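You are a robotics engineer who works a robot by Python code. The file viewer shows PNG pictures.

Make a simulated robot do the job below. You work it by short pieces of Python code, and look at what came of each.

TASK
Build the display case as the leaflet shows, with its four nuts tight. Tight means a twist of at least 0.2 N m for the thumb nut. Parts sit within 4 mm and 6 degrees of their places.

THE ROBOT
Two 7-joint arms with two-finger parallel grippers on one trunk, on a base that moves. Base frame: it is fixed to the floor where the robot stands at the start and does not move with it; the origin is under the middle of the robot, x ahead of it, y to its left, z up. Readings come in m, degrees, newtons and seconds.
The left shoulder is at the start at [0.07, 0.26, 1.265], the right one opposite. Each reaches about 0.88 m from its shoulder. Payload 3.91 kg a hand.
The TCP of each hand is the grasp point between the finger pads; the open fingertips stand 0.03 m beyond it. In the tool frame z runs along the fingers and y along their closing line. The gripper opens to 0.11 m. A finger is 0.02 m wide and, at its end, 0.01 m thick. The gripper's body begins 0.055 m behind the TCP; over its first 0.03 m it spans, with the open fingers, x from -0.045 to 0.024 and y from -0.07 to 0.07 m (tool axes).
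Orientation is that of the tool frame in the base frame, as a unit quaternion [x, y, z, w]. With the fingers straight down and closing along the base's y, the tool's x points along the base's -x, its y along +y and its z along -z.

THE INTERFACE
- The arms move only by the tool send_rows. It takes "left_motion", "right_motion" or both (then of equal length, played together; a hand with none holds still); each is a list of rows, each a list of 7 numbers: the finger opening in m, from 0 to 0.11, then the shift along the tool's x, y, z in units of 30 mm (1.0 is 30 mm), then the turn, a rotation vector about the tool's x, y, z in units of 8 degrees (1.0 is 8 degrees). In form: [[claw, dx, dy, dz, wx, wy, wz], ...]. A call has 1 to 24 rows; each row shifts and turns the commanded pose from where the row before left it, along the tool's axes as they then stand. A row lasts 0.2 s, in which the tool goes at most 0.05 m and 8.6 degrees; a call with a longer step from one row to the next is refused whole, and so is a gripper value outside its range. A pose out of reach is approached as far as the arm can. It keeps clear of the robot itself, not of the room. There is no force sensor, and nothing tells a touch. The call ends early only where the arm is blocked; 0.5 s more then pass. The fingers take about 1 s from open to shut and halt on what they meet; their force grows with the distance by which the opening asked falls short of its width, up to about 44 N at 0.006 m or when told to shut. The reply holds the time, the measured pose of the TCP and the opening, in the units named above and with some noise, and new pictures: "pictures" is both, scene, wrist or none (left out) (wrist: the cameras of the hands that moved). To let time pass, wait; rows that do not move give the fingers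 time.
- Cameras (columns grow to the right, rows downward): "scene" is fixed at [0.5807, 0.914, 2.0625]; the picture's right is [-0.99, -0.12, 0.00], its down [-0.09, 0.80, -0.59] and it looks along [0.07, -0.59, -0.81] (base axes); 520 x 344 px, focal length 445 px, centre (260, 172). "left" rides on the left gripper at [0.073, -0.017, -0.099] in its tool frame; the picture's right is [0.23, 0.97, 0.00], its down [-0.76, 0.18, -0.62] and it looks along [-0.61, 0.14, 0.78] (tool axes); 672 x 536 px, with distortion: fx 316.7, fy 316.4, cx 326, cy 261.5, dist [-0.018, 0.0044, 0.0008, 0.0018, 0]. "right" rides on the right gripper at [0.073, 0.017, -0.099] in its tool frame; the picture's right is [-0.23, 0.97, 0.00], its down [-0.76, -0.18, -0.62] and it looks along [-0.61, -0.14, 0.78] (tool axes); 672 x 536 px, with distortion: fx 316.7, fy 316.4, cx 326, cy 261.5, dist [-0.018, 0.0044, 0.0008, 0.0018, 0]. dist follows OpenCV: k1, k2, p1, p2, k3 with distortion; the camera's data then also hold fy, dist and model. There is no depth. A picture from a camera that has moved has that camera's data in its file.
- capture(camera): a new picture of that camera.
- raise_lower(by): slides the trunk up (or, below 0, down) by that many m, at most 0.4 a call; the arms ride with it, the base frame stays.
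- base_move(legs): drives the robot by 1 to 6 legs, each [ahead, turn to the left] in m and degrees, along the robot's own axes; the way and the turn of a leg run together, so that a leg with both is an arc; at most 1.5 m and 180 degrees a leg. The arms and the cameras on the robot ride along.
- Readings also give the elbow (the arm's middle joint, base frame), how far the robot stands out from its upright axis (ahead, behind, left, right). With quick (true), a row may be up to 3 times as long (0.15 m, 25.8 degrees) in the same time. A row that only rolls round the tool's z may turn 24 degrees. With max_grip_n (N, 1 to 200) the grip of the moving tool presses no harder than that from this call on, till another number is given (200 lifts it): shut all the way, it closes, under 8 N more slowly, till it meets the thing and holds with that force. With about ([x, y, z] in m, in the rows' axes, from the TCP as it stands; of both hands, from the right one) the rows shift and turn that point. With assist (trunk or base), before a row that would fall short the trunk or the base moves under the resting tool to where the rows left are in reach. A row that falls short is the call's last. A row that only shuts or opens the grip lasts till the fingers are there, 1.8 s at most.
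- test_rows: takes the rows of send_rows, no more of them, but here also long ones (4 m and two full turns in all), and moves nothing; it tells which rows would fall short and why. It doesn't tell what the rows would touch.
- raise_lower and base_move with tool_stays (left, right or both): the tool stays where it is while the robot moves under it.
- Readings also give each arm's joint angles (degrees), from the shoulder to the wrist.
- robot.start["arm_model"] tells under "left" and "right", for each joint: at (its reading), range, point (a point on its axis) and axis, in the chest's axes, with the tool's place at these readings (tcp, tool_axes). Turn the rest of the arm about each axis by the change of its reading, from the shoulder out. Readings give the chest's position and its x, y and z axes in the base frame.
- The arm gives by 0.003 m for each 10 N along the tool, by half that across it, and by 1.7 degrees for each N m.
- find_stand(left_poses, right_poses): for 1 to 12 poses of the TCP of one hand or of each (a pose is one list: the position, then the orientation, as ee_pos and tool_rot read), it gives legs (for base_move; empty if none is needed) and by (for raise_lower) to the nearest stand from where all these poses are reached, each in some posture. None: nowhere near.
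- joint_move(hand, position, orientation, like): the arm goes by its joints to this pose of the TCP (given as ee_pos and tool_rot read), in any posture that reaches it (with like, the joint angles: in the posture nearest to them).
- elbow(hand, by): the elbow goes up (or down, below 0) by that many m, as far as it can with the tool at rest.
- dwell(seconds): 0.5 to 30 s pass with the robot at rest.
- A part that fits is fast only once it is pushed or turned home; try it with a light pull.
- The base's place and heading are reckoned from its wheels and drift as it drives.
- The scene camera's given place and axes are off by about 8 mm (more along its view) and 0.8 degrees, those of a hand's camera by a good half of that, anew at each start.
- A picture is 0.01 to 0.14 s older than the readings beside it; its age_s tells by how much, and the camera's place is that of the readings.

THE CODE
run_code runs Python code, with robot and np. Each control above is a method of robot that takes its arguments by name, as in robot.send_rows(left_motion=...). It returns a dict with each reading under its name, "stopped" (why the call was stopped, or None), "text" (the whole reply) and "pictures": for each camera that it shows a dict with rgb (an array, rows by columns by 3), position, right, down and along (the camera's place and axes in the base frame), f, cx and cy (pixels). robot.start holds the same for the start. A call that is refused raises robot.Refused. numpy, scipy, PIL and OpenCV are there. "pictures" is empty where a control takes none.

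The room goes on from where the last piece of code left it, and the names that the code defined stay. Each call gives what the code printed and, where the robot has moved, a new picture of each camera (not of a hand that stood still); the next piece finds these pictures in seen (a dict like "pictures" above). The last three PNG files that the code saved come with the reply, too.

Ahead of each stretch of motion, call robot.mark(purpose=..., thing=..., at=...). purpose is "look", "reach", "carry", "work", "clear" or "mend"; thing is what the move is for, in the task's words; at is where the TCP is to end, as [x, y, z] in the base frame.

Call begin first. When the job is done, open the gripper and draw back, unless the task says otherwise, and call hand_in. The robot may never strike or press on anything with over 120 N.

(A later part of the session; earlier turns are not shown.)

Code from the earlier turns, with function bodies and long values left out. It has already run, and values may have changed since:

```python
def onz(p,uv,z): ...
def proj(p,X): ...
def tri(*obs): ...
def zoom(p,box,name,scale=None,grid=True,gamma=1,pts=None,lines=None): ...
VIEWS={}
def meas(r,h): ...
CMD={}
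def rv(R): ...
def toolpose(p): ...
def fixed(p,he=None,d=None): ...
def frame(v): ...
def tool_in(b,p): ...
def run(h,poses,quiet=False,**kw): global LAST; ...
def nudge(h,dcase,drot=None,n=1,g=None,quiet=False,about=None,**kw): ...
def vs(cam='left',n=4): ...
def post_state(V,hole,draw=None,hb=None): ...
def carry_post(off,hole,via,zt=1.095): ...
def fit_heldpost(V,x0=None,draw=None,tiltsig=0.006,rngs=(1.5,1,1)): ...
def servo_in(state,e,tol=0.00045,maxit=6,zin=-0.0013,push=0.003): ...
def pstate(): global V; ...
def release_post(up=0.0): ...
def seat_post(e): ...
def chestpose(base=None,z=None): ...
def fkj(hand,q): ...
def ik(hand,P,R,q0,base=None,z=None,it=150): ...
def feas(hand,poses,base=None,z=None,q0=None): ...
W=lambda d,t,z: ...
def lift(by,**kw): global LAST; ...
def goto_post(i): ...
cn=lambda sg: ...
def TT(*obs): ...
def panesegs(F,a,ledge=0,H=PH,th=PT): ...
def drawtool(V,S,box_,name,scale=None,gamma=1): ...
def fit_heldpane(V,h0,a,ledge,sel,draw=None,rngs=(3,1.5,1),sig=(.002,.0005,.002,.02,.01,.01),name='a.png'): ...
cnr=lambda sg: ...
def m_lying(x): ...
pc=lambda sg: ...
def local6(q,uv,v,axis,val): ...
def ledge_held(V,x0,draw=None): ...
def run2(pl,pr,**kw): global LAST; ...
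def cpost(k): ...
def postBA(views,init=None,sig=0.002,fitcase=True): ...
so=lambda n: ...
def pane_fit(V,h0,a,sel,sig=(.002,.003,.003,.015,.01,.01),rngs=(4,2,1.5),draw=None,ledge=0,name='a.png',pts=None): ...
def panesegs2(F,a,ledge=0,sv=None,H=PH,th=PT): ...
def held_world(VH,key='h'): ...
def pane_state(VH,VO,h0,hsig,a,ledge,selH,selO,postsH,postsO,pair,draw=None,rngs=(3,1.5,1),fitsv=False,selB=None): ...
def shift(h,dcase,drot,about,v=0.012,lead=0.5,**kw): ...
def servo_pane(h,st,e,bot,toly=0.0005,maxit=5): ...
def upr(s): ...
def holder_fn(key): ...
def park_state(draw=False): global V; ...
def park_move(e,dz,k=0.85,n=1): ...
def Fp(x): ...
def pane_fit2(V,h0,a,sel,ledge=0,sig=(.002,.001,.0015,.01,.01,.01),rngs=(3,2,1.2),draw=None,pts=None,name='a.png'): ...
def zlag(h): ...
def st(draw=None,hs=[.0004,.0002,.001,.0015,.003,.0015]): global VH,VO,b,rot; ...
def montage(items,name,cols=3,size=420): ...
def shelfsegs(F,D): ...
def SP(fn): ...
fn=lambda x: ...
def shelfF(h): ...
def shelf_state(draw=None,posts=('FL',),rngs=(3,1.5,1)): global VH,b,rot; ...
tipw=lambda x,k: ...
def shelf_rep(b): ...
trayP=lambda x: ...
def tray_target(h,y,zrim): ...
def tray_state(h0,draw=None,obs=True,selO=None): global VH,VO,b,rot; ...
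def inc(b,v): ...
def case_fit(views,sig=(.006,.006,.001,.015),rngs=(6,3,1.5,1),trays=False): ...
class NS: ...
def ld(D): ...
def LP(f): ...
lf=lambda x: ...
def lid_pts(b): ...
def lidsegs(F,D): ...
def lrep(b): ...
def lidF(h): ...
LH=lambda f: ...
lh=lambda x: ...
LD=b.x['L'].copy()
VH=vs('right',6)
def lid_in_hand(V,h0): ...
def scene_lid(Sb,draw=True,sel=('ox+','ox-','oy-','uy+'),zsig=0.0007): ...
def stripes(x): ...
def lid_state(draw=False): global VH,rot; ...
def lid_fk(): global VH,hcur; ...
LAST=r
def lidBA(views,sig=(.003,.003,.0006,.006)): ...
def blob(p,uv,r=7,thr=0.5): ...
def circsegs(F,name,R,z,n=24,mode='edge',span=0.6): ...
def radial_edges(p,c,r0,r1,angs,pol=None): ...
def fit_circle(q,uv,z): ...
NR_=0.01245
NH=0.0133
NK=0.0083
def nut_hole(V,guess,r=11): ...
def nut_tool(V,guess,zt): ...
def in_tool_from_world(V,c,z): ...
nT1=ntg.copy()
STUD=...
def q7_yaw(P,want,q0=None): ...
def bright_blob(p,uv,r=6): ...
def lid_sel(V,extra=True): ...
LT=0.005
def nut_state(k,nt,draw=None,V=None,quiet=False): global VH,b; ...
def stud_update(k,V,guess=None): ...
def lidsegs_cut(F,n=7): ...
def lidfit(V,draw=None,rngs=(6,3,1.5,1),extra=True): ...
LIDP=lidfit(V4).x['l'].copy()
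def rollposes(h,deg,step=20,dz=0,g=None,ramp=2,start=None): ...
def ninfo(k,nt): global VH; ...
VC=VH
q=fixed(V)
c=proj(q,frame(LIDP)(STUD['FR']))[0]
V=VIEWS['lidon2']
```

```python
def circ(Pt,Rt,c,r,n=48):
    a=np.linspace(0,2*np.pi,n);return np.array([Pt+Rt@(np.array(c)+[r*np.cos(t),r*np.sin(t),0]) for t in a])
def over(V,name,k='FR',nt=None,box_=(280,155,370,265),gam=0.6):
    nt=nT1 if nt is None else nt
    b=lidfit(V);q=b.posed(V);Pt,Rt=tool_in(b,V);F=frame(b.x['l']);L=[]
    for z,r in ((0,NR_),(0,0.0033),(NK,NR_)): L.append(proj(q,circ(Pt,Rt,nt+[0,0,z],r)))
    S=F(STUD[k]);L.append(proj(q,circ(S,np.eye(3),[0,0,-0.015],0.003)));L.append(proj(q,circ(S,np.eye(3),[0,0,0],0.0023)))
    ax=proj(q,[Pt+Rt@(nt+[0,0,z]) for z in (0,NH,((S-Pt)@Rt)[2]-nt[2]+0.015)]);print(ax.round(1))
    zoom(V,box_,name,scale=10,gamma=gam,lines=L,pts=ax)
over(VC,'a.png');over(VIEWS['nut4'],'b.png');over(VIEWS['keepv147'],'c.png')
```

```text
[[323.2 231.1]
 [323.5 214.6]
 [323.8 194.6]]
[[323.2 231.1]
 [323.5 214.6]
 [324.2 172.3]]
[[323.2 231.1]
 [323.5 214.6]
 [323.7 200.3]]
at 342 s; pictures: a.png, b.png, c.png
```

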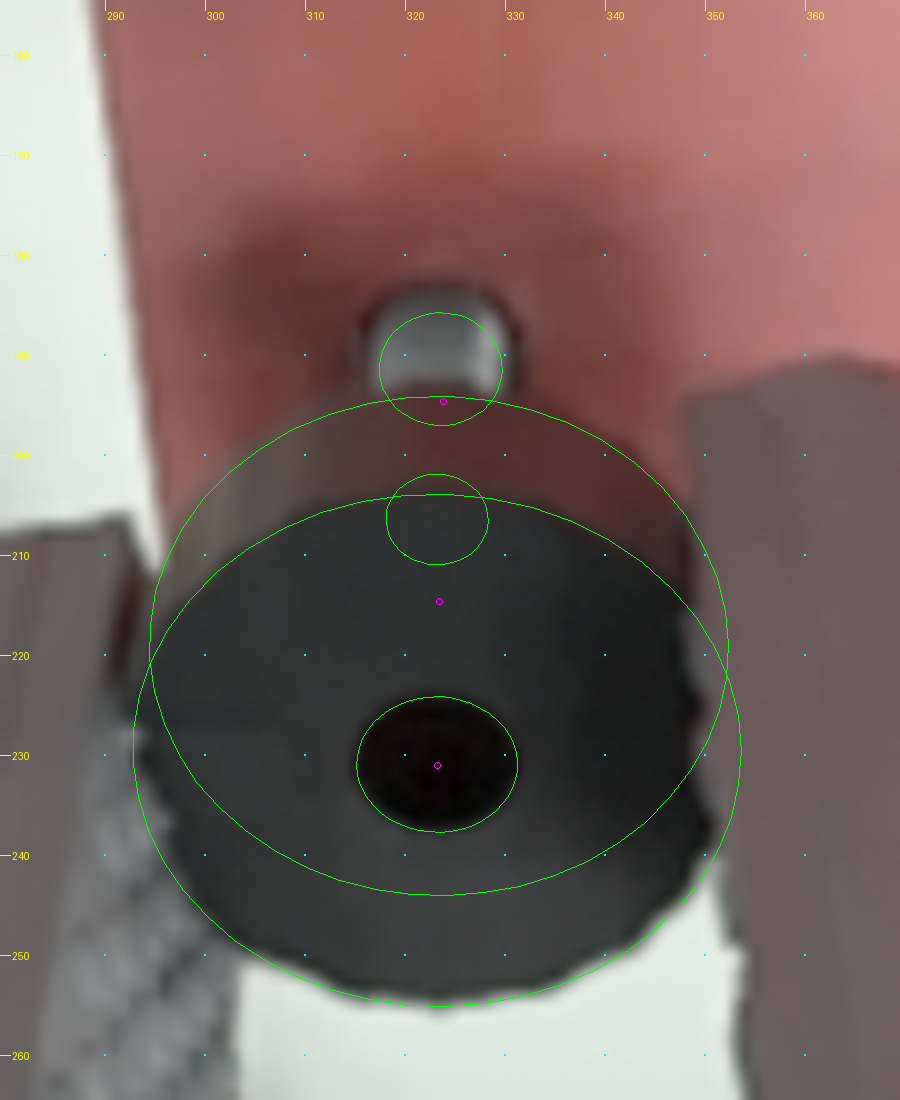

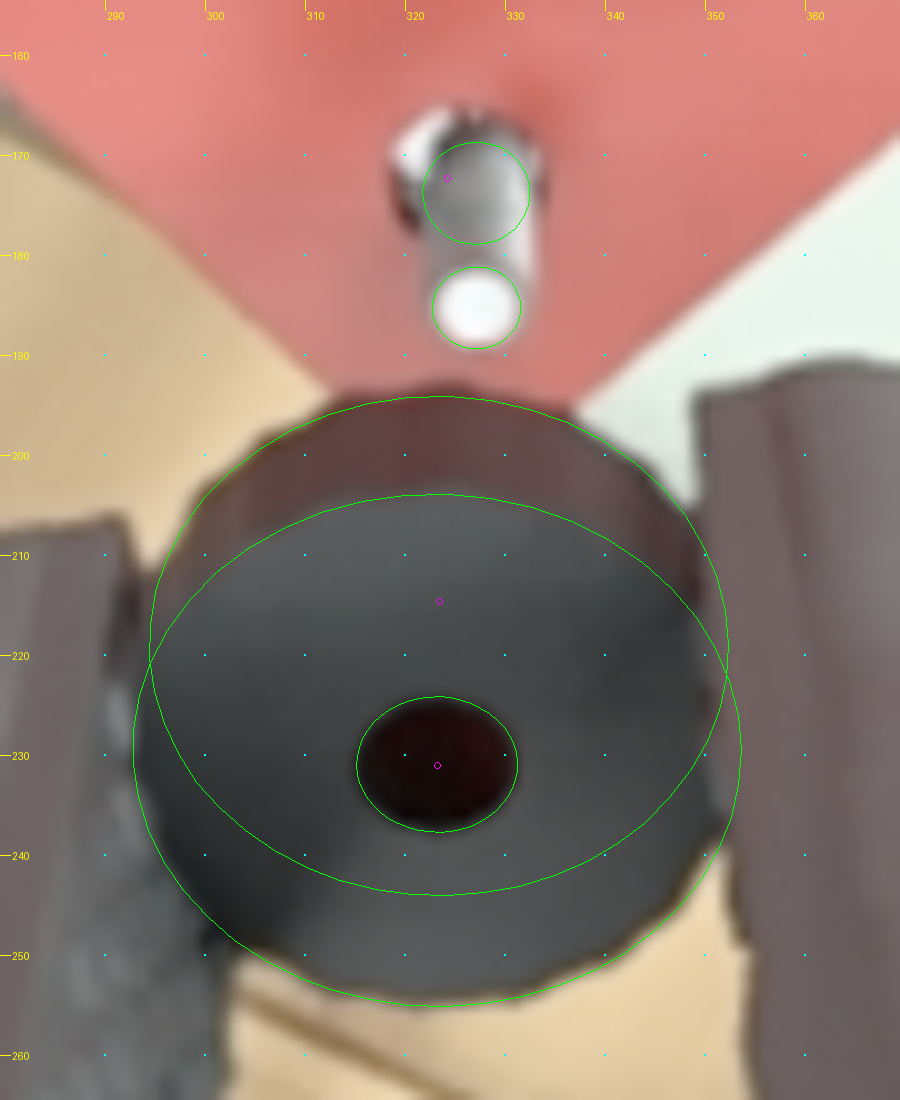

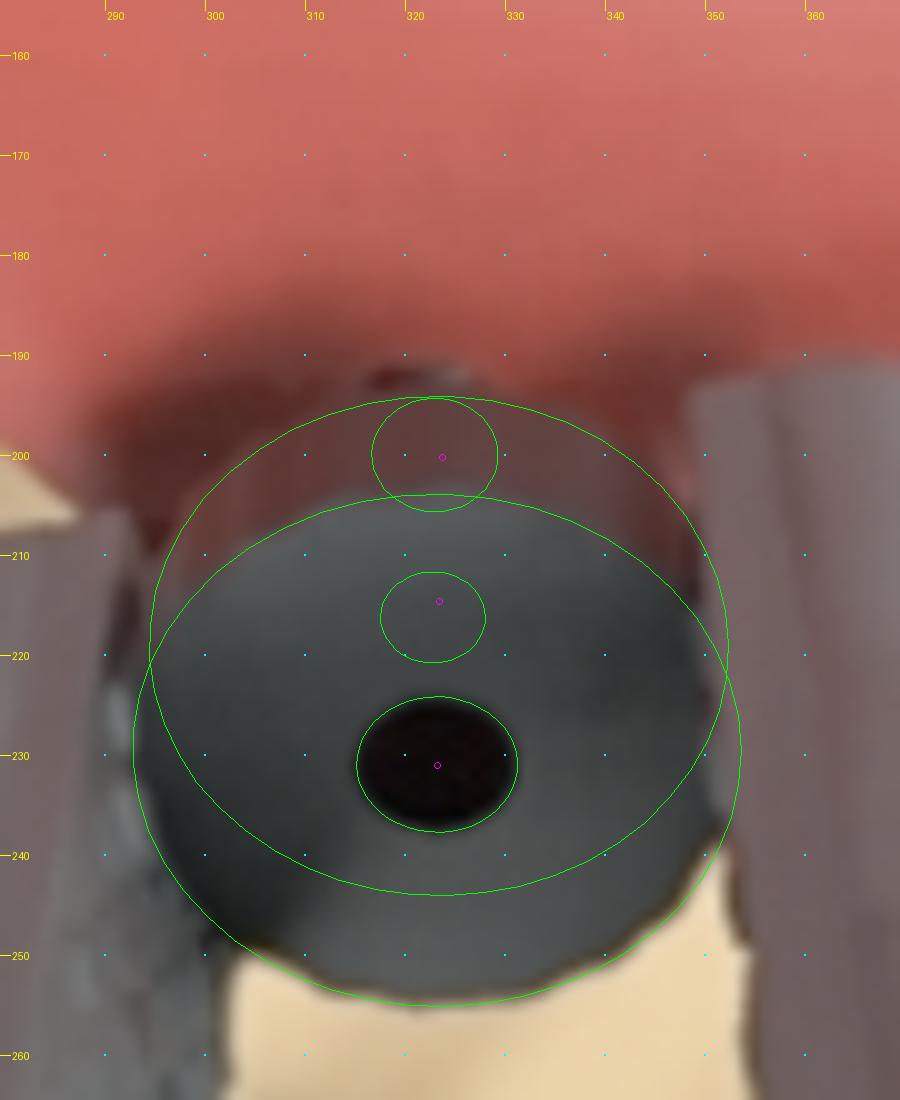

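```python
V=VIEWS['keepv148'];q=fixed(V);F=frame(LIDP);d_=ld(LD)
zoom(V,(290,140,390,210),'a.png',scale=14,gamma=0.7,pts=proj(q,[F([d_.lx,-d_.ly,0]),F([d_.lx,-d_.ly,-LT])]))
print(LT,proj(q,[F([d_.lx,-d_.ly,0]),F([d_.lx,-d_.ly,-LT])]))
print(CMD['left'], LAST['left_joint angles'])
VL=vs('left',3);zoom(VL,(0,0,672,536),'b.png',scale=2)
print(proj(fixed(VL),F(STUD['FR'])))
```

```text
0.005 [[347.9731 163.2479]
 [347.413  159.0693]]
[array([0.6892, 0.3186, 1.0319]), array([[-0.1101, -0.9939, -0.0063],
       [-0.9939,  0.1102, -0.011 ],
       [ 0.0116,  0.005 , -0.9999]]), 0.03] [102.7, 34.2, -114.7, 109.6, -69.5, 4.4, -96.8]
[[101.1321 870.0989]]
at 342 s; pictures: a.png, b.png
```

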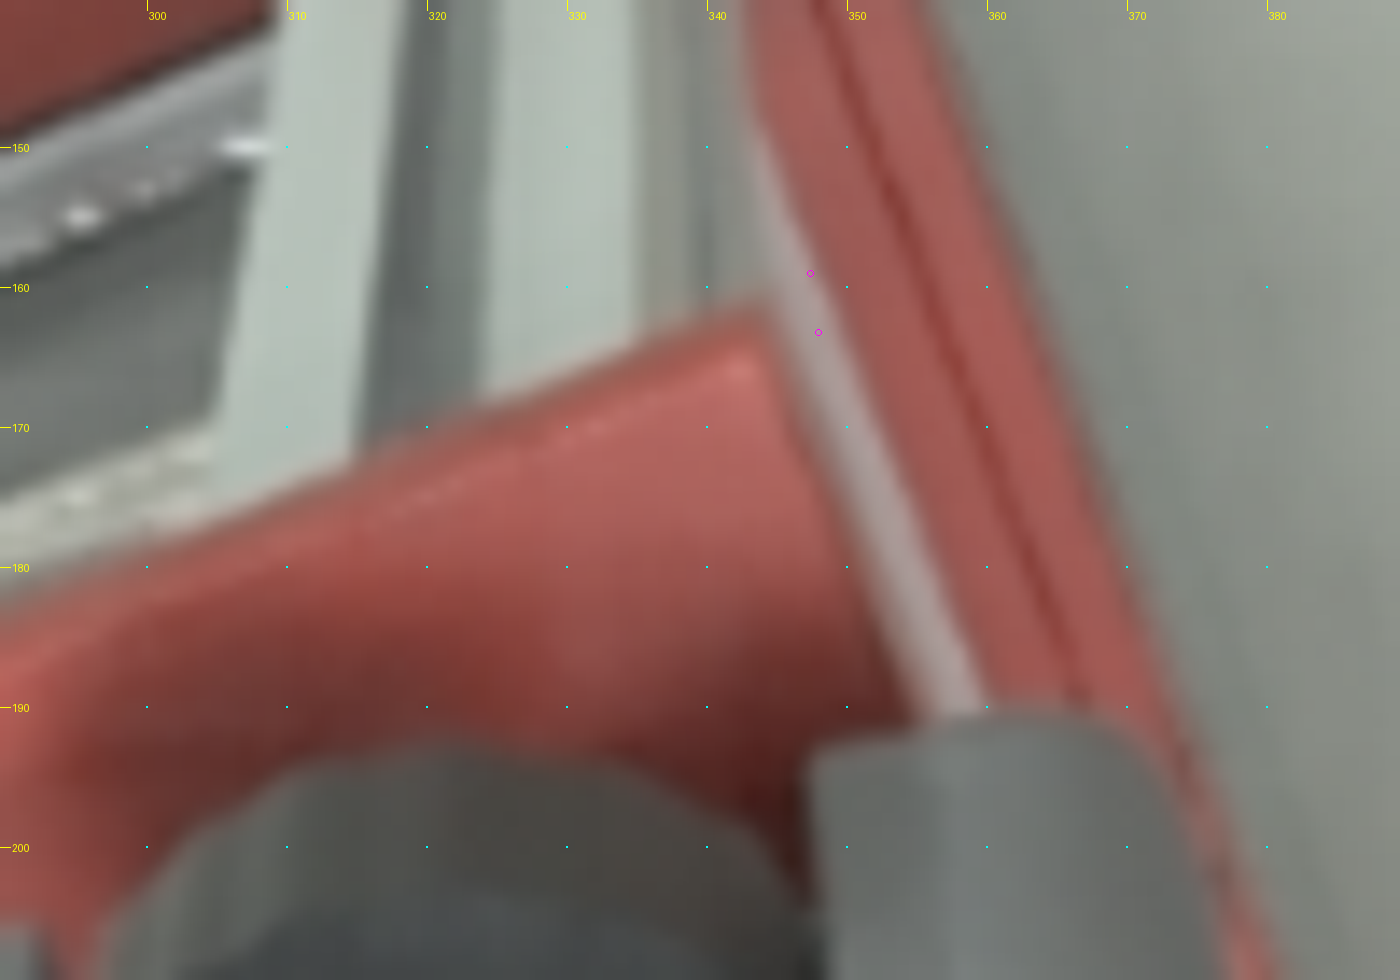

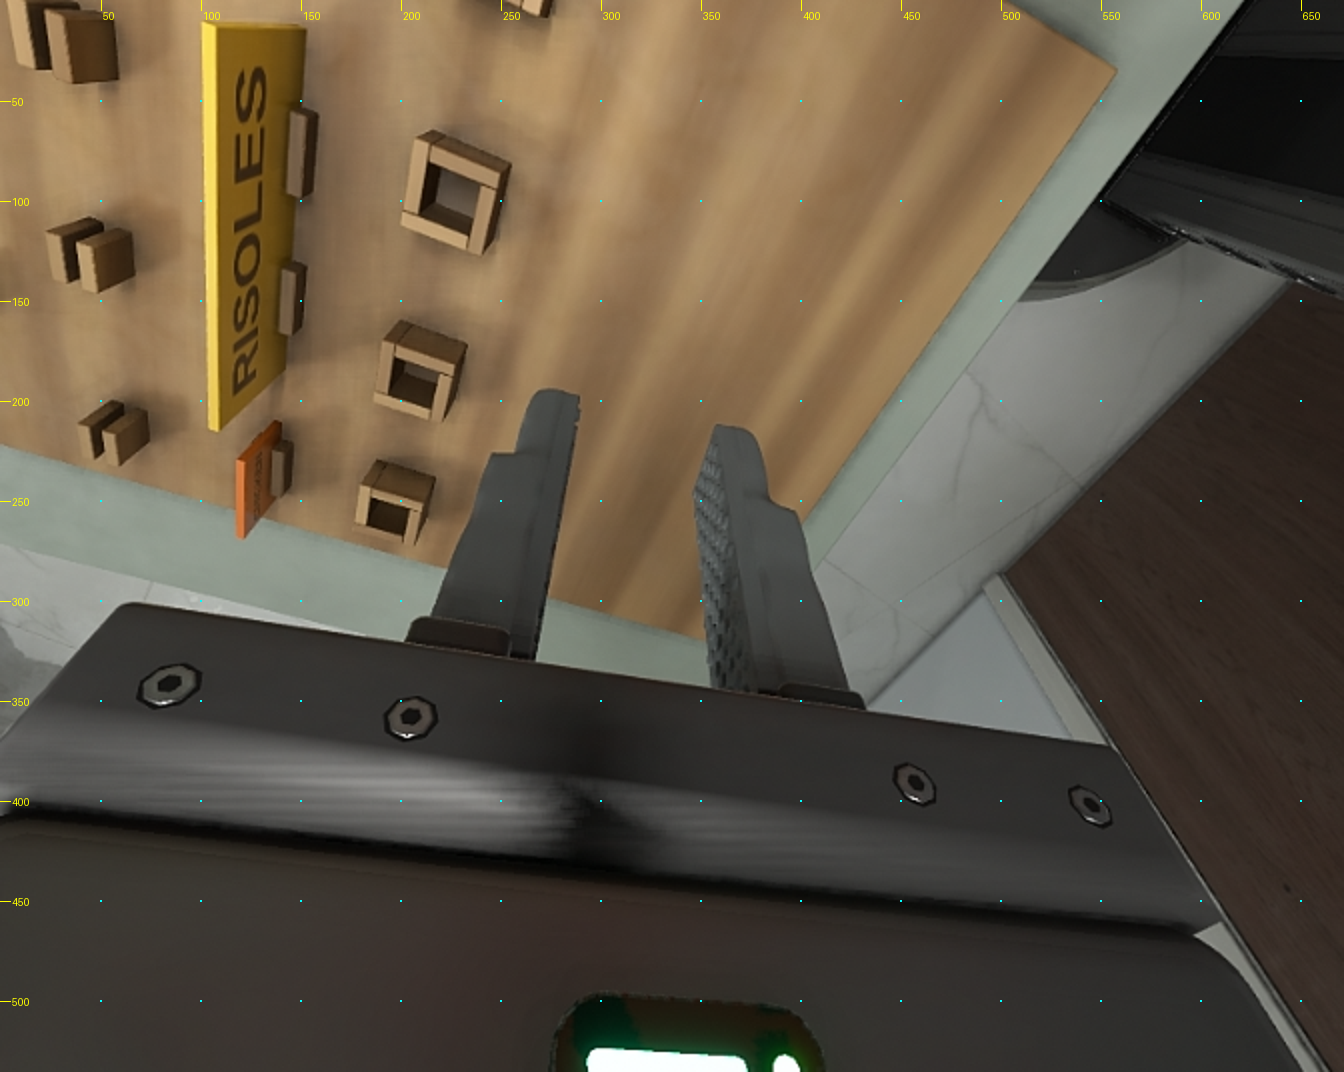

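```python
robot.mark(purpose='mend',thing='seat the thumb nut on the stud again',at=list(map(float,CMD['right'][0]+[0,0,-0.008])))
nudge('right',[-0.0008,0.0,-0.004],n=1);e,t=nut_state('FR',nT1)
zoom(VH,(280,160,370,250),'b.png',scale=10,gamma=0.6)
```

```text
right t 342.1 pos [0.619, -0.1348, 1.0975] err mm [-0.5  0.3 -0.3] deg [0.1  0.2  0.03] grip 0.022 q [109.2, 24.5, -114.2, 96.5, -72.5, 15.5, 160.6] chest z 1.3168 
    cam-cmd [-3.3 -1.1 -0.9] [ 0.04  0.21 -0.01]
nut bottom - tip [0.22 0.27 0.17] tilt [-0.29  0.03] dl [ 0.7  0.   0.  -1.1] lag 0.6 [(105, 0.19)]
at 342 s; pictures: scene, right, b.png
```

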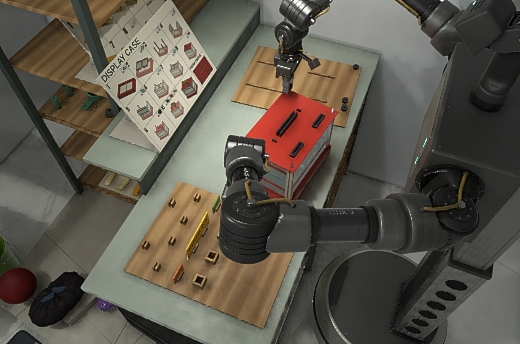

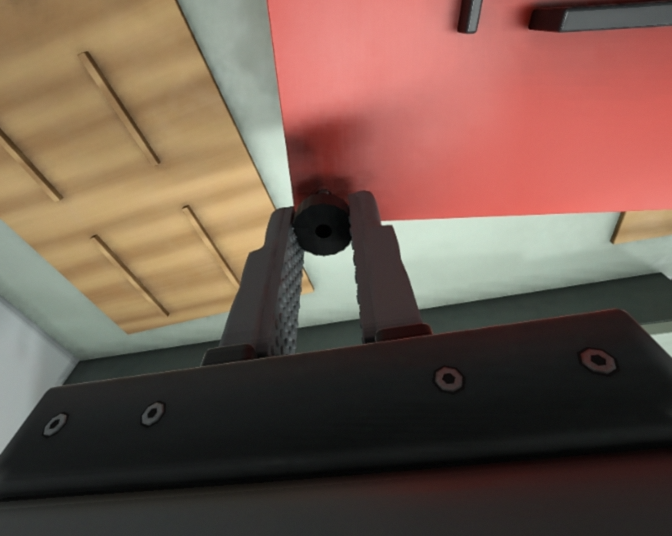

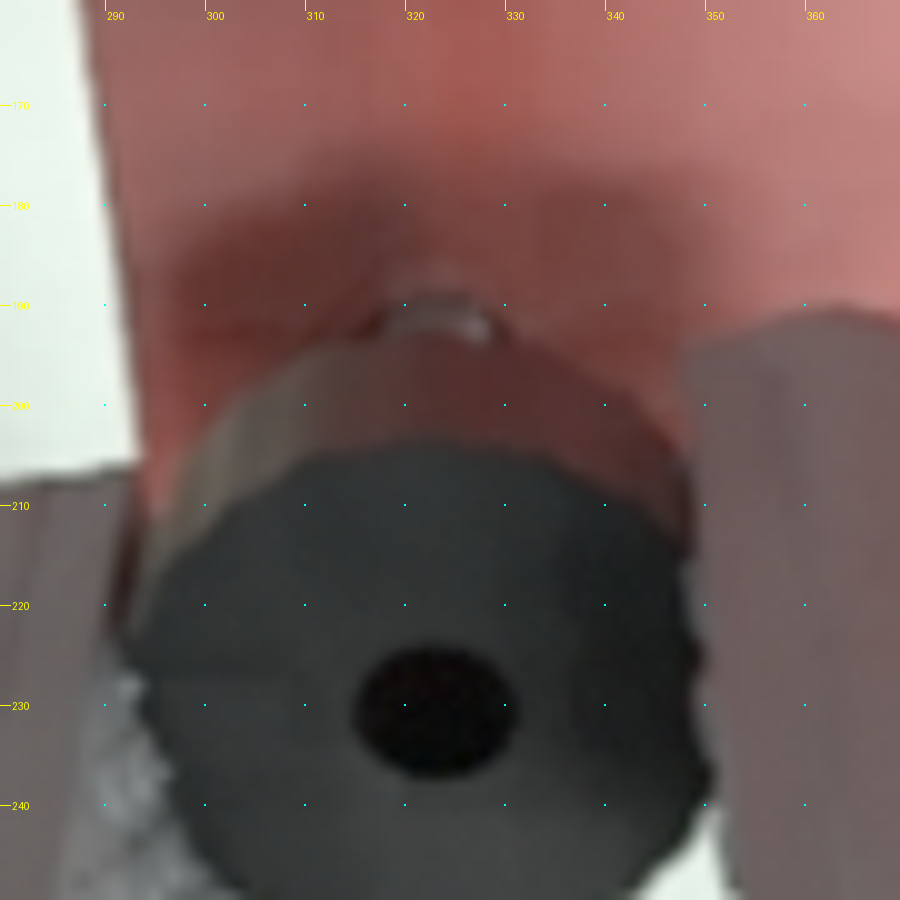

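```python
nudge('right',[0.0005,-0.0002,-0.0035],n=2);e,t=nut_state('FR',nT1)
zoom(VH,(280,160,370,250),'b.png',scale=10,gamma=0.6)
```

```text
right t 342.8 pos [0.6189, -0.137, 1.0928] err mm [-0.9 -1.5 -1.5] deg [0.08 0.08 0.03] grip 0.022 q [108.8, 24.6, -114.3, 96.3, -72.2, 15.1, 160.4] chest z 1.3168 
    cam-cmd [-2.4 -1.1 -0.8] [0.14 0.18 0.1 ]
nut bottom - tip [ 1.41 -0.52 -3.9 ] tilt [-0.19  0.04] dl [ 0.4 -0.   0.  -0.3] lag 1.2 [(105, 0.16)]
at 343 s; pictures: scene, right, b.png
```

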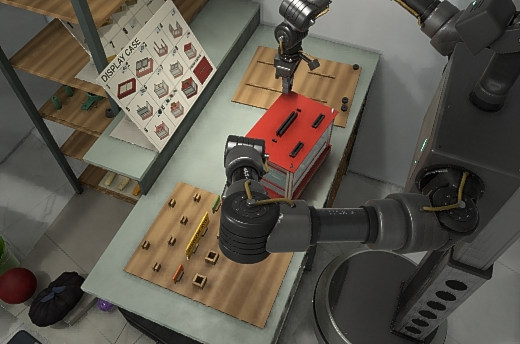

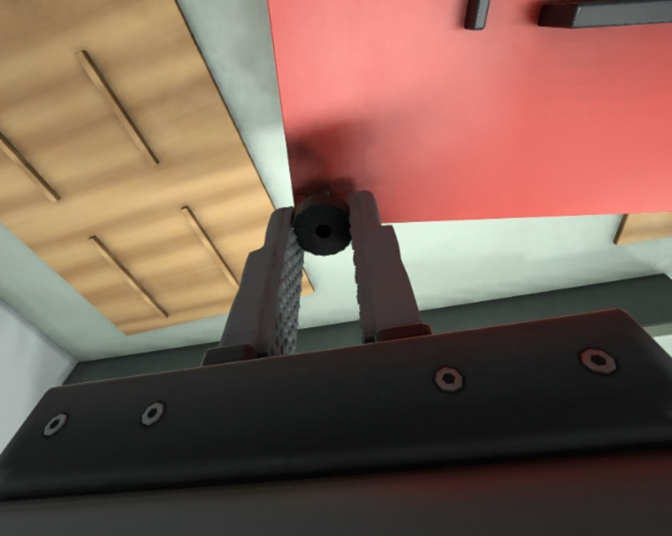

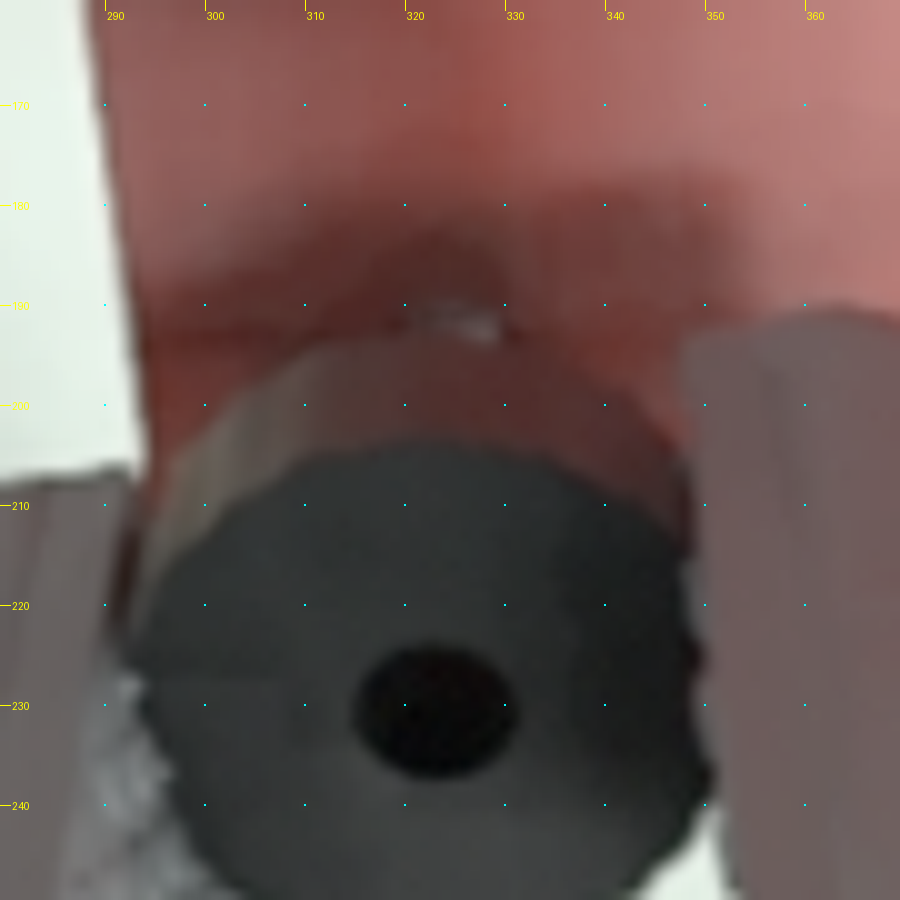

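```python
robot.mark(purpose='carry',thing='thumb nut down the stud to its thread',at=list(map(float,CMD['right'][0]+[0,0,-0.004])))
nudge('right',[0,0,-0.004],n=2);e,t=nut_state('FR',nT1)
zoom(VH,(280,160,370,250),'b.png',scale=10,gamma=0.6)
```

```text
right t 343.5 pos [0.6186, -0.1365, 1.0887] err mm [-1.2 -1.  -1.6] deg [0.08 0.08 0.03] grip 0.022 q [108.3, 24.6, -114.4, 96.2, -72.0, 14.7, 160.3] chest z 1.3168 
    cam-cmd [-1.7 -1.7 -0.5] [0.18 0.23 0.01]
nut bottom - tip [ 1.83 -0.63 -7.78] tilt [-0.19  0.1 ] dl [ 0.2  0.2  0.  -0.1] lag 1.1 [(103, 0.17)]
at 344 s; pictures: scene, right, b.png
```

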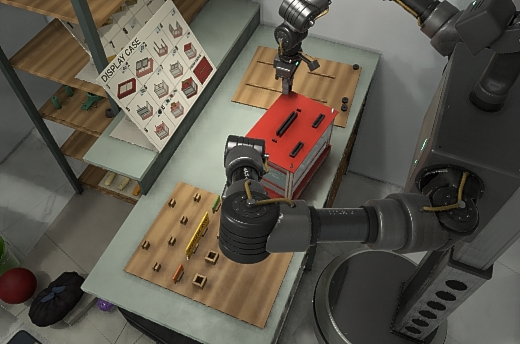

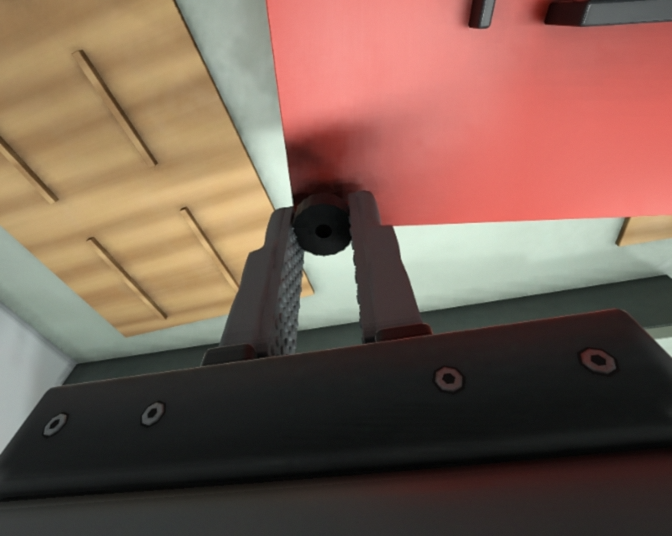

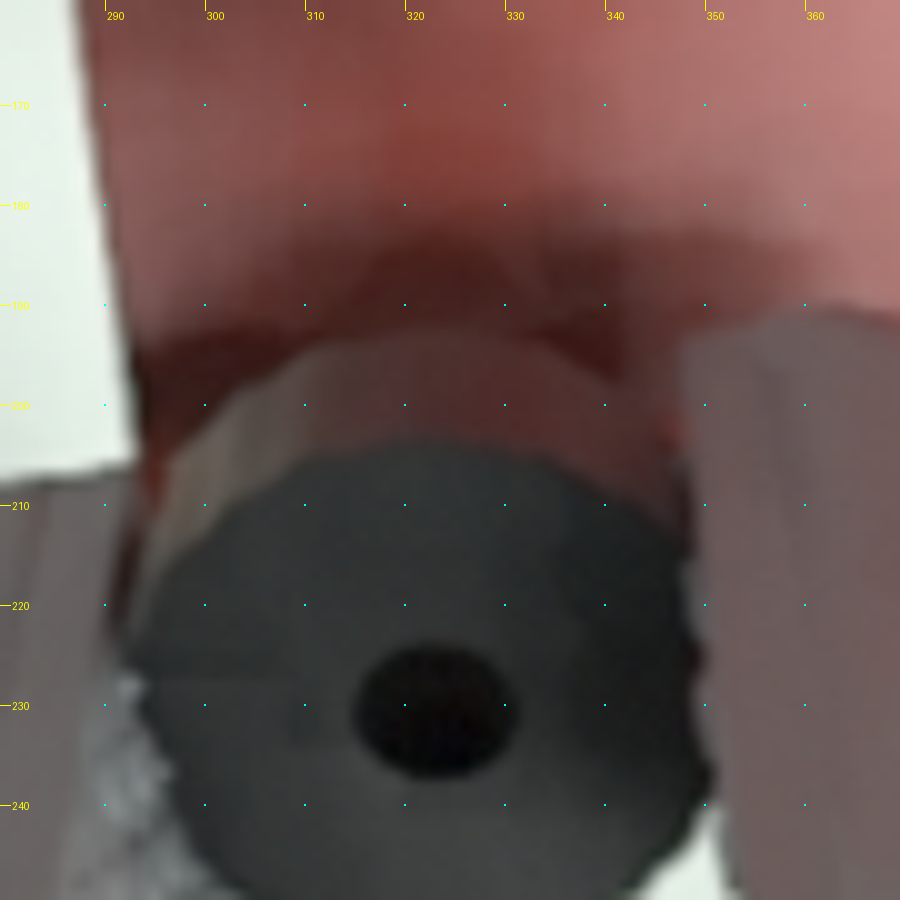

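```python
nudge('right',[0,0,-0.0045],n=2);e,t=nut_state('FR',nT1)
zoom(VH,(280,160,370,250),'b.png',scale=10,gamma=0.6)
```

```text
right t 344.4 pos [0.6181, -0.1372, 1.0845] err mm [-1.7 -1.7 -1.3] deg [0.24 0.41 0.14] grip 0.022 q [107.8, 24.6, -114.5, 96.0, -71.8, 14.5, 160.0] chest z 1.3168 
    cam-cmd [-1.5 -2.  -1.1] [0.31 0.3  0.04]
nut bottom - tip [  1.93  -0.73 -12.47] tilt [-0.12  0.22] dl [-0.  -0.1  0.  -0.3] lag 1.2 [(101, 0.14)]
at 344 s; pictures: scene, right, b.png
```

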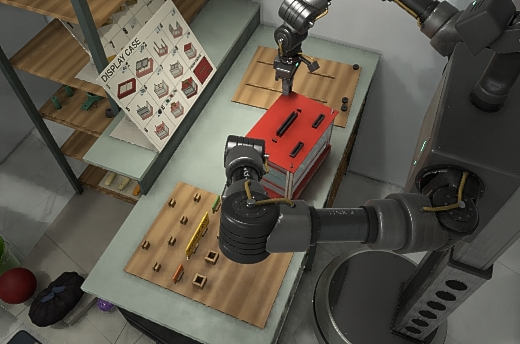

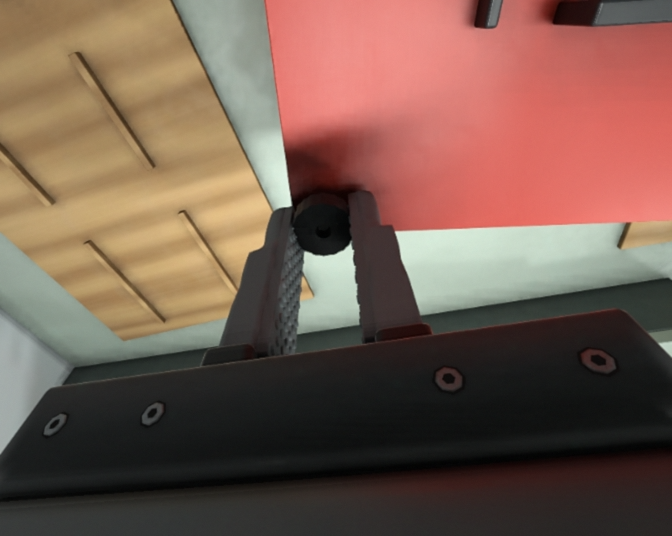

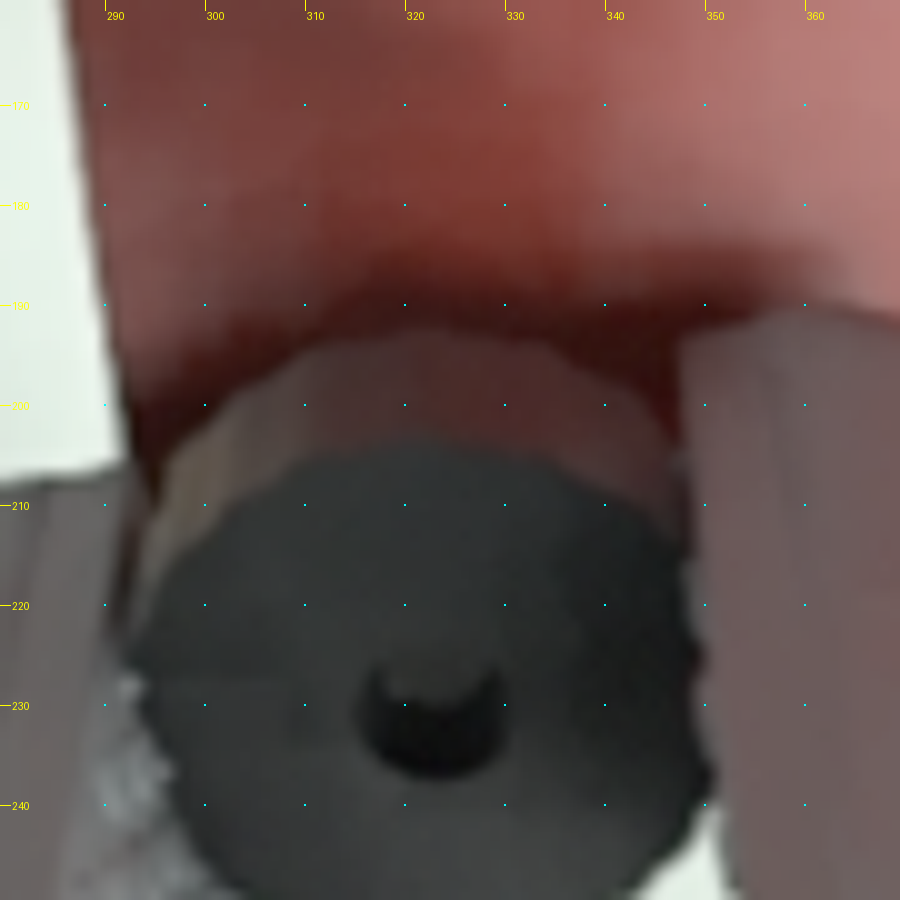

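```python
VIEWS['nutIn1']=VH
nudge('right',[0,0,-0.0035],n=2);e,t=nut_state('FR',nT1)
zoom(VH,(280,160,370,250),'b.png',scale=10,gamma=0.6)
```

```text
right t 345.0 pos [0.6179, -0.1367, 1.0845] err mm [-1.9 -1.2  2.2] deg [0.1  0.2  0.14] grip 0.022 q [107.7, 24.5, -114.4, 95.9, -71.8, 14.4, 160.1] chest z 1.3171 
    cam-cmd [-1.6 -1.   2.3] [0.21 0.25 0.01]
nut bottom - tip [  1.97  -0.73 -12.5 ] tilt [-0.19  0.13] dl [-0.1  0.7 -0.  -0.9] lag -2.2 [(100, 0.15)]
at 345 s; pictures: scene, b.png
```

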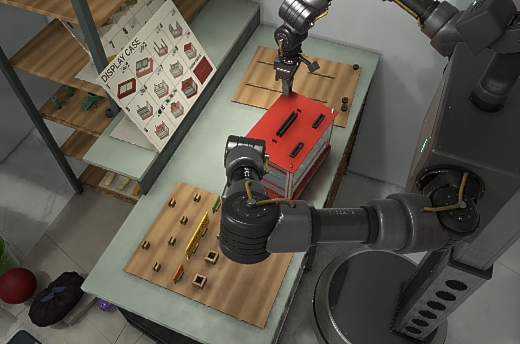

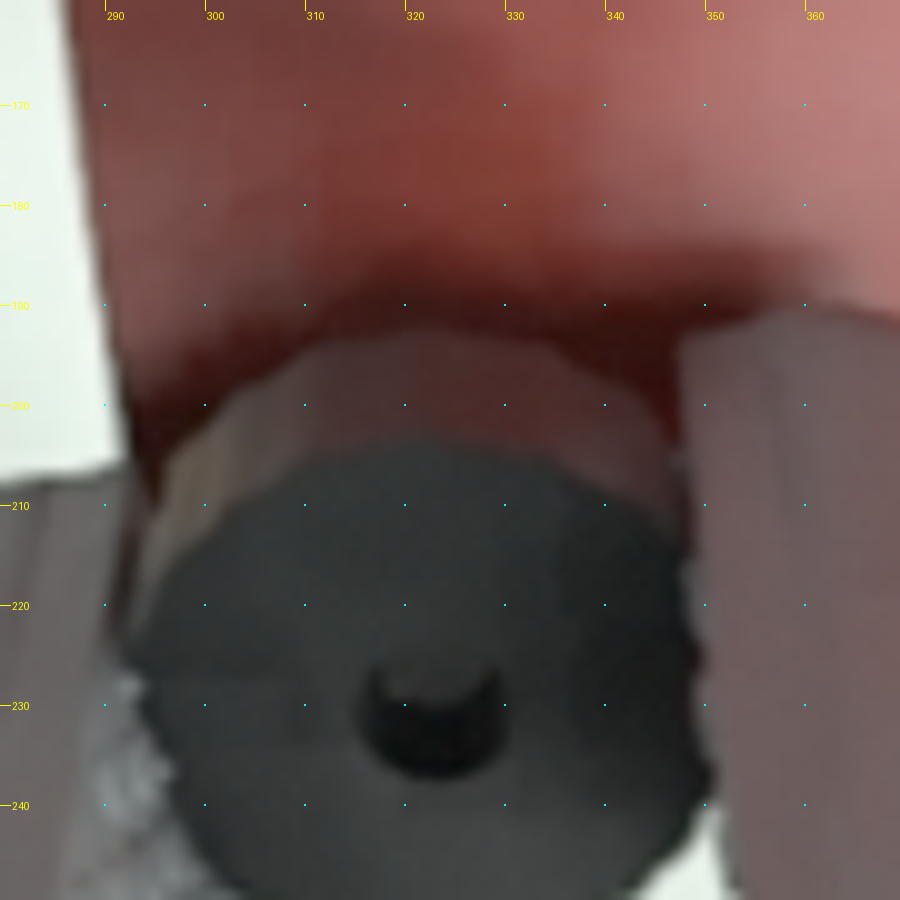

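```python
VIEWS['nutIn2']=VH
P,R,g=CMD['right'];print(P)
P1=np.array([0.6189,-0.1353,P[2]+0.0052])
robot.mark(purpose='work',thing='turn the open hand back for the next stroke on the thumb nut',at=list(map(float,P1)))
ps=[(P+[0,0,0.002],R,0.0),(P+[0,0,0.002],R,0.036),(P1,R,0.036)]
ps+=rollposes('right',-160,step=24,ramp=1,start=ps[-1])
run('right',ps);Va=vs('right',5)
run('right',rollposes('right',-162,step=24,ramp=1));Vb=vs('right',5)
zoom(Va,(270,160,380,270),'a.png',scale=9,gamma=0.6);zoom(Vb,(270,160,380,270),'b.png',scale=9,gamma=0.6)
```

```text
[ 0.6198 -0.1355  1.0823]
right t 347.8 pos [0.6177, -0.1349, 1.0867] err mm [-1.2  0.4 -0.8] deg [0.2  0.09 0.27] grip 0.0363 q [114.6, 21.5, -126.8, 98.3, -60.1, 18.8, 3.9] chest z 1.3156 
    cam-cmd [-1.9 -1.7 -1.5] [0.08 0.17 0.35]
right t 349.9 pos [0.6173, -0.1372, 1.0864] err mm [-1.6 -1.9 -1.1] deg [0.16 0.26 0.21] grip 0.0363 q [116.1, 20.7, -129.6, 98.7, -57.4, 19.9, -157.1] chest z 1.3154 
    cam-cmd [-2.9 -1.6 -1.1] [0.24 0.32 0.16]
at 350 s; pictures: scene, right, a.png, b.png
```

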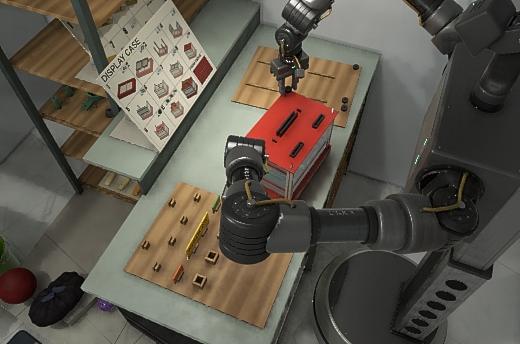

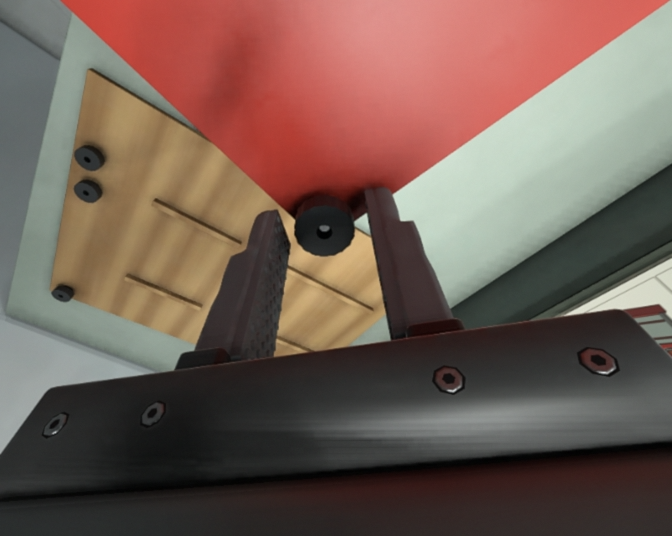

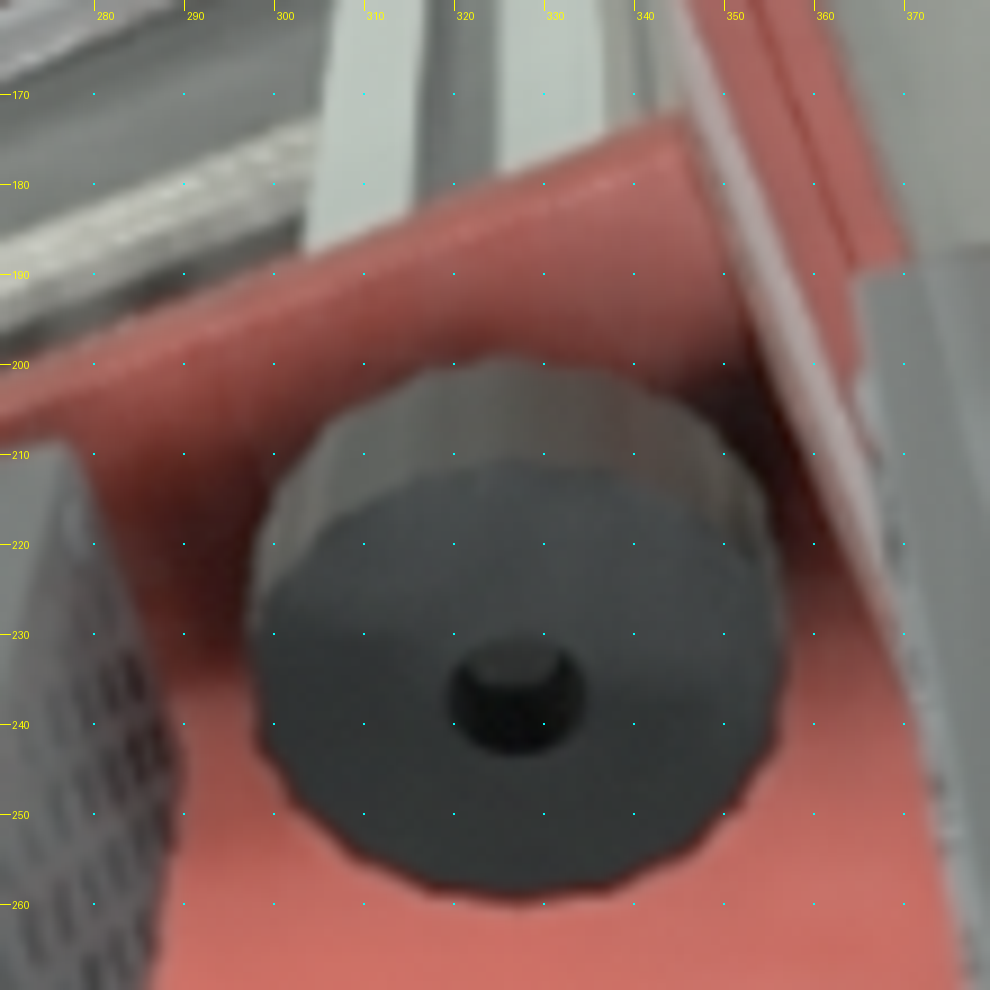

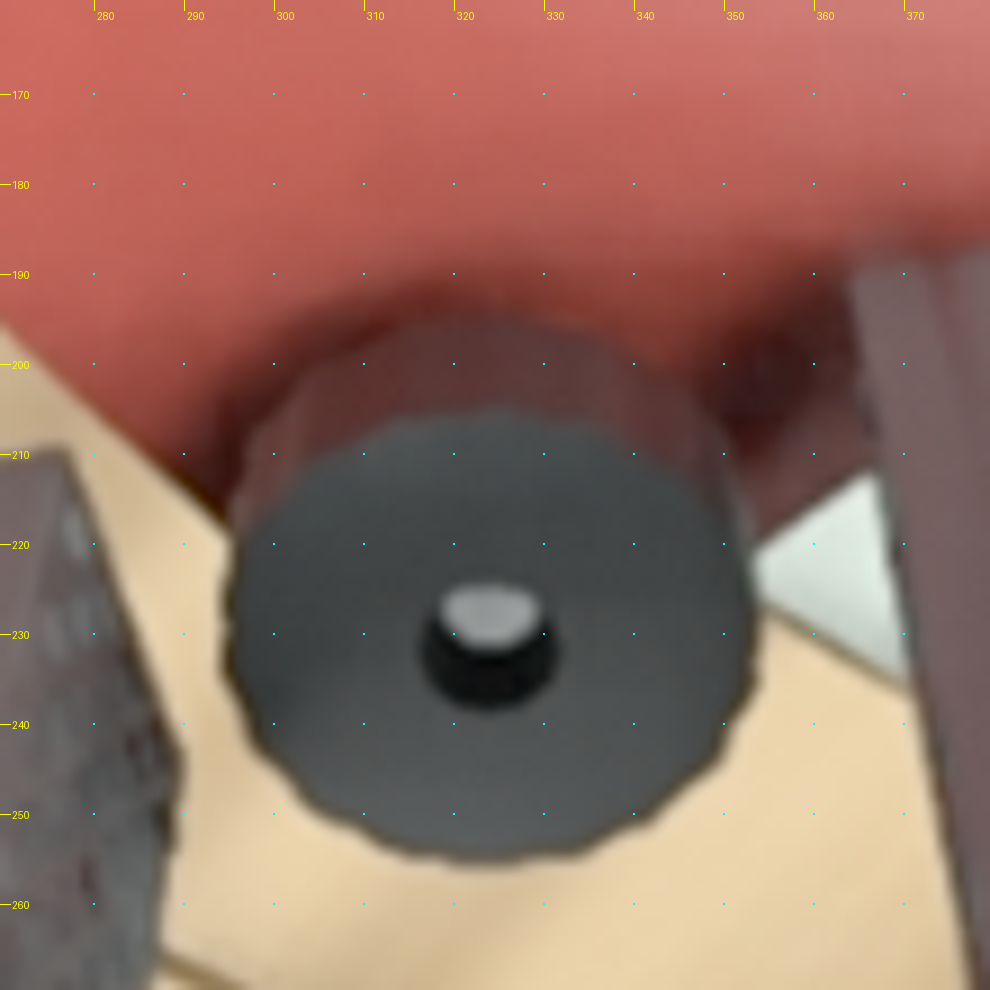

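```python
VIEWS['axA']=Va;VIEWS['axB']=Vb
def nut_rim(V,c0,r0=24,r1=34,angs=np.radians(np.arange(10,171,5))):
    return radial_edges(V,c0,r0,r1,angs)
def hole_c(V,guess):
    c=np.array(guess,float)
    for it in range(3):
        E=radial_edges(V,c,4.5,10.5,np.radians(np.arange(0,181,12)),1)
        q=fixed(V);Pt,Rt=toolpose(V);X=(np.array([onz(q,e[:2],Pt[2]-0.02) for e in E])-Pt)@Rt
        A=np.c_[2*X[:,0],2*X[:,1],np.ones(len(X))];s=np.linalg.lstsq(A,(X[:,:2]**2).sum(1),rcond=None)[0]
        c=proj(q,Pt+Rt@np.array([s[0],s[1],X[:,2].mean()]))[0]
    return c,np.sqrt(s[2]+s[0]**2+s[1]**2)
ca,ra=hole_c(Va,(326.8,237));cb,rb=hole_c(Vb,(323.8,231.8));cc,rc=hole_c(VIEWS['nutIn2'],(323.2,231));print(ca,ra,cb,rb,cc,rc)
X,r=tri((fixed(Va),ca),(fixed(Vb),cb),(fixed(VIEWS['nutIn2']),cc));print(X,r)
for z in (1.0648,1.0665):
    for V,c in ((Va,ca),(Vb,cb),(VIEWS['nutIn2'],cc)):
        t,X=in_tool_from_world(V,c,z);print(z,(t*1000).round(2),X.round(4),toolpose(V)[0].round(4))
```

```text
[326.8987 237.2479] 0.003231767964693265 [323.8556 232.2109] 0.0032103762123154743 [322.9474 231.2954] 0.0031808086283066014
[ 0.6157 -0.1359  1.0697] [array([ 0.7, -0.1]), array([-0.1, -0.6]), array([0.5, 0.8])]
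1.0648 [-4.7  -0.19 21.59] [ 0.6136 -0.1332  1.0648] [ 0.6174 -0.136   1.0864]
1.0648 [-1.96 -0.86 21.63] [ 0.617  -0.1391  1.0648] [ 0.6167 -0.137   1.0864]
1.0648 [-0.26 -0.83 19.77] [ 0.618  -0.1375  1.0648] [ 0.6181 -0.1366  1.0846]
1.0665 [-3.58  0.07 19.89] [ 0.6144 -0.134   1.0665] [ 0.6174 -0.136   1.0864]
1.0665 [-0.88 -0.59 19.93] [ 0.6166 -0.1381  1.0665] [ 0.6167 -0.137   1.0864]
1.0665 [ 0.82 -0.56 18.07] [ 0.6171 -0.137   1.0665] [ 0.6181 -0.1366  1.0846]
at 350 s; pictures: none, as the robot has not moved
```

```python
def nut_px(V,guess=(324.5,231.5)):
    c,r=hole_c(V,guess);return c,r
def tipoff(V,c):
    """pixel row of the stud tip's lower edge, relative to the hole's centre"""
    from scipy.ndimage import map_coordinates,gaussian_filter1d
    g=V['rgb'].astype(float).mean(2);y=np.arange(c[1]-5,c[1]+6.5,0.1);v=np.mean([map_coordinates(g,[y,np.full_like(y,c[0]+dx)],order=3) for dx in(-1,0,1)],0)
    dv=gaussian_filter1d(v,5,order=1);return y[dv.argmin()]-c[1]
def st(tag='',guess=(324.5,231.5)):
    global VH
    VH=vs('right',5);Pt,Rt=toolpose(VH);c,r=hole_c(VH,guess);d=np.degrees(rv(CMD['right'][1].T@Rt));m=np.degrees(rv(CMD['right'][1].T@meas(LAST,'right')[1]))
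    print(tag,'TCP',Pt.round(4),'zlag',round(zlag('right')*1000,1),'roll lag',round(-d[2],2),round(-m[2],2),'hole',c.round(1),round(r*1000,2),'tip',round(tipoff(VH,c),1),'q7',LAST['right_joint angles'][6],'grip',LAST['right_grip_width'])
    return c
P,R,g=CMD['right'];P1=P+[-0.0013,0.0008,0.0025]
robot.mark(purpose='work',thing='screw the thumb nut down',at=list(map(float,P1)))
run('right',[(P1,R,0.036)],quiet=True);st('open')
run('right',[(P1,R,0.0)],max_grip_n=20,quiet=True);st('shut')
ps=[(P1-[0,0,0.002],R,0.0)];ps+=rollposes('right',160,step=24,ramp=1,start=ps[-1])
run('right',ps);st('160')
zoom(VH,(270,160,380,270),'a.png',scale=9,gamma=0.6)
```

```text
open TCP [ 0.6147 -0.1353  1.0873] zlag 2.7 roll lag -0.26 -0.05 hole [325.9 234.3] 3.19 tip -0.7 q7 -156.4 grip 0.0363
shut TCP [ 0.6161 -0.1354  1.0883] zlag 1.8 roll lag -0.14 -0.05 hole [325.2 232.8] 3.16 tip -0.9 q7 -156.4 grip 0.0232
right t 354.1 pos [0.6156, -0.1359, 1.0885] err mm [-2.  -1.4  0.5] deg [0.31 0.05 0.08] grip 0.0227 q [108.0, 25.1, -113.8, 97.2, -72.2, 14.1, -1.1] chest z 1.3158 
    cam-cmd [-1.6 -2.  -0. ] [ 0.29 -0.02  0.06]
160 TCP [ 0.6158 -0.1362  1.0883] zlag -0.2 roll lag 0.06 0.08 hole [325.5 234.1] 3.16 tip -1.1 q7 -1.1 grip 0.0227
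at 354 s; pictures: scene, right, a.png
```

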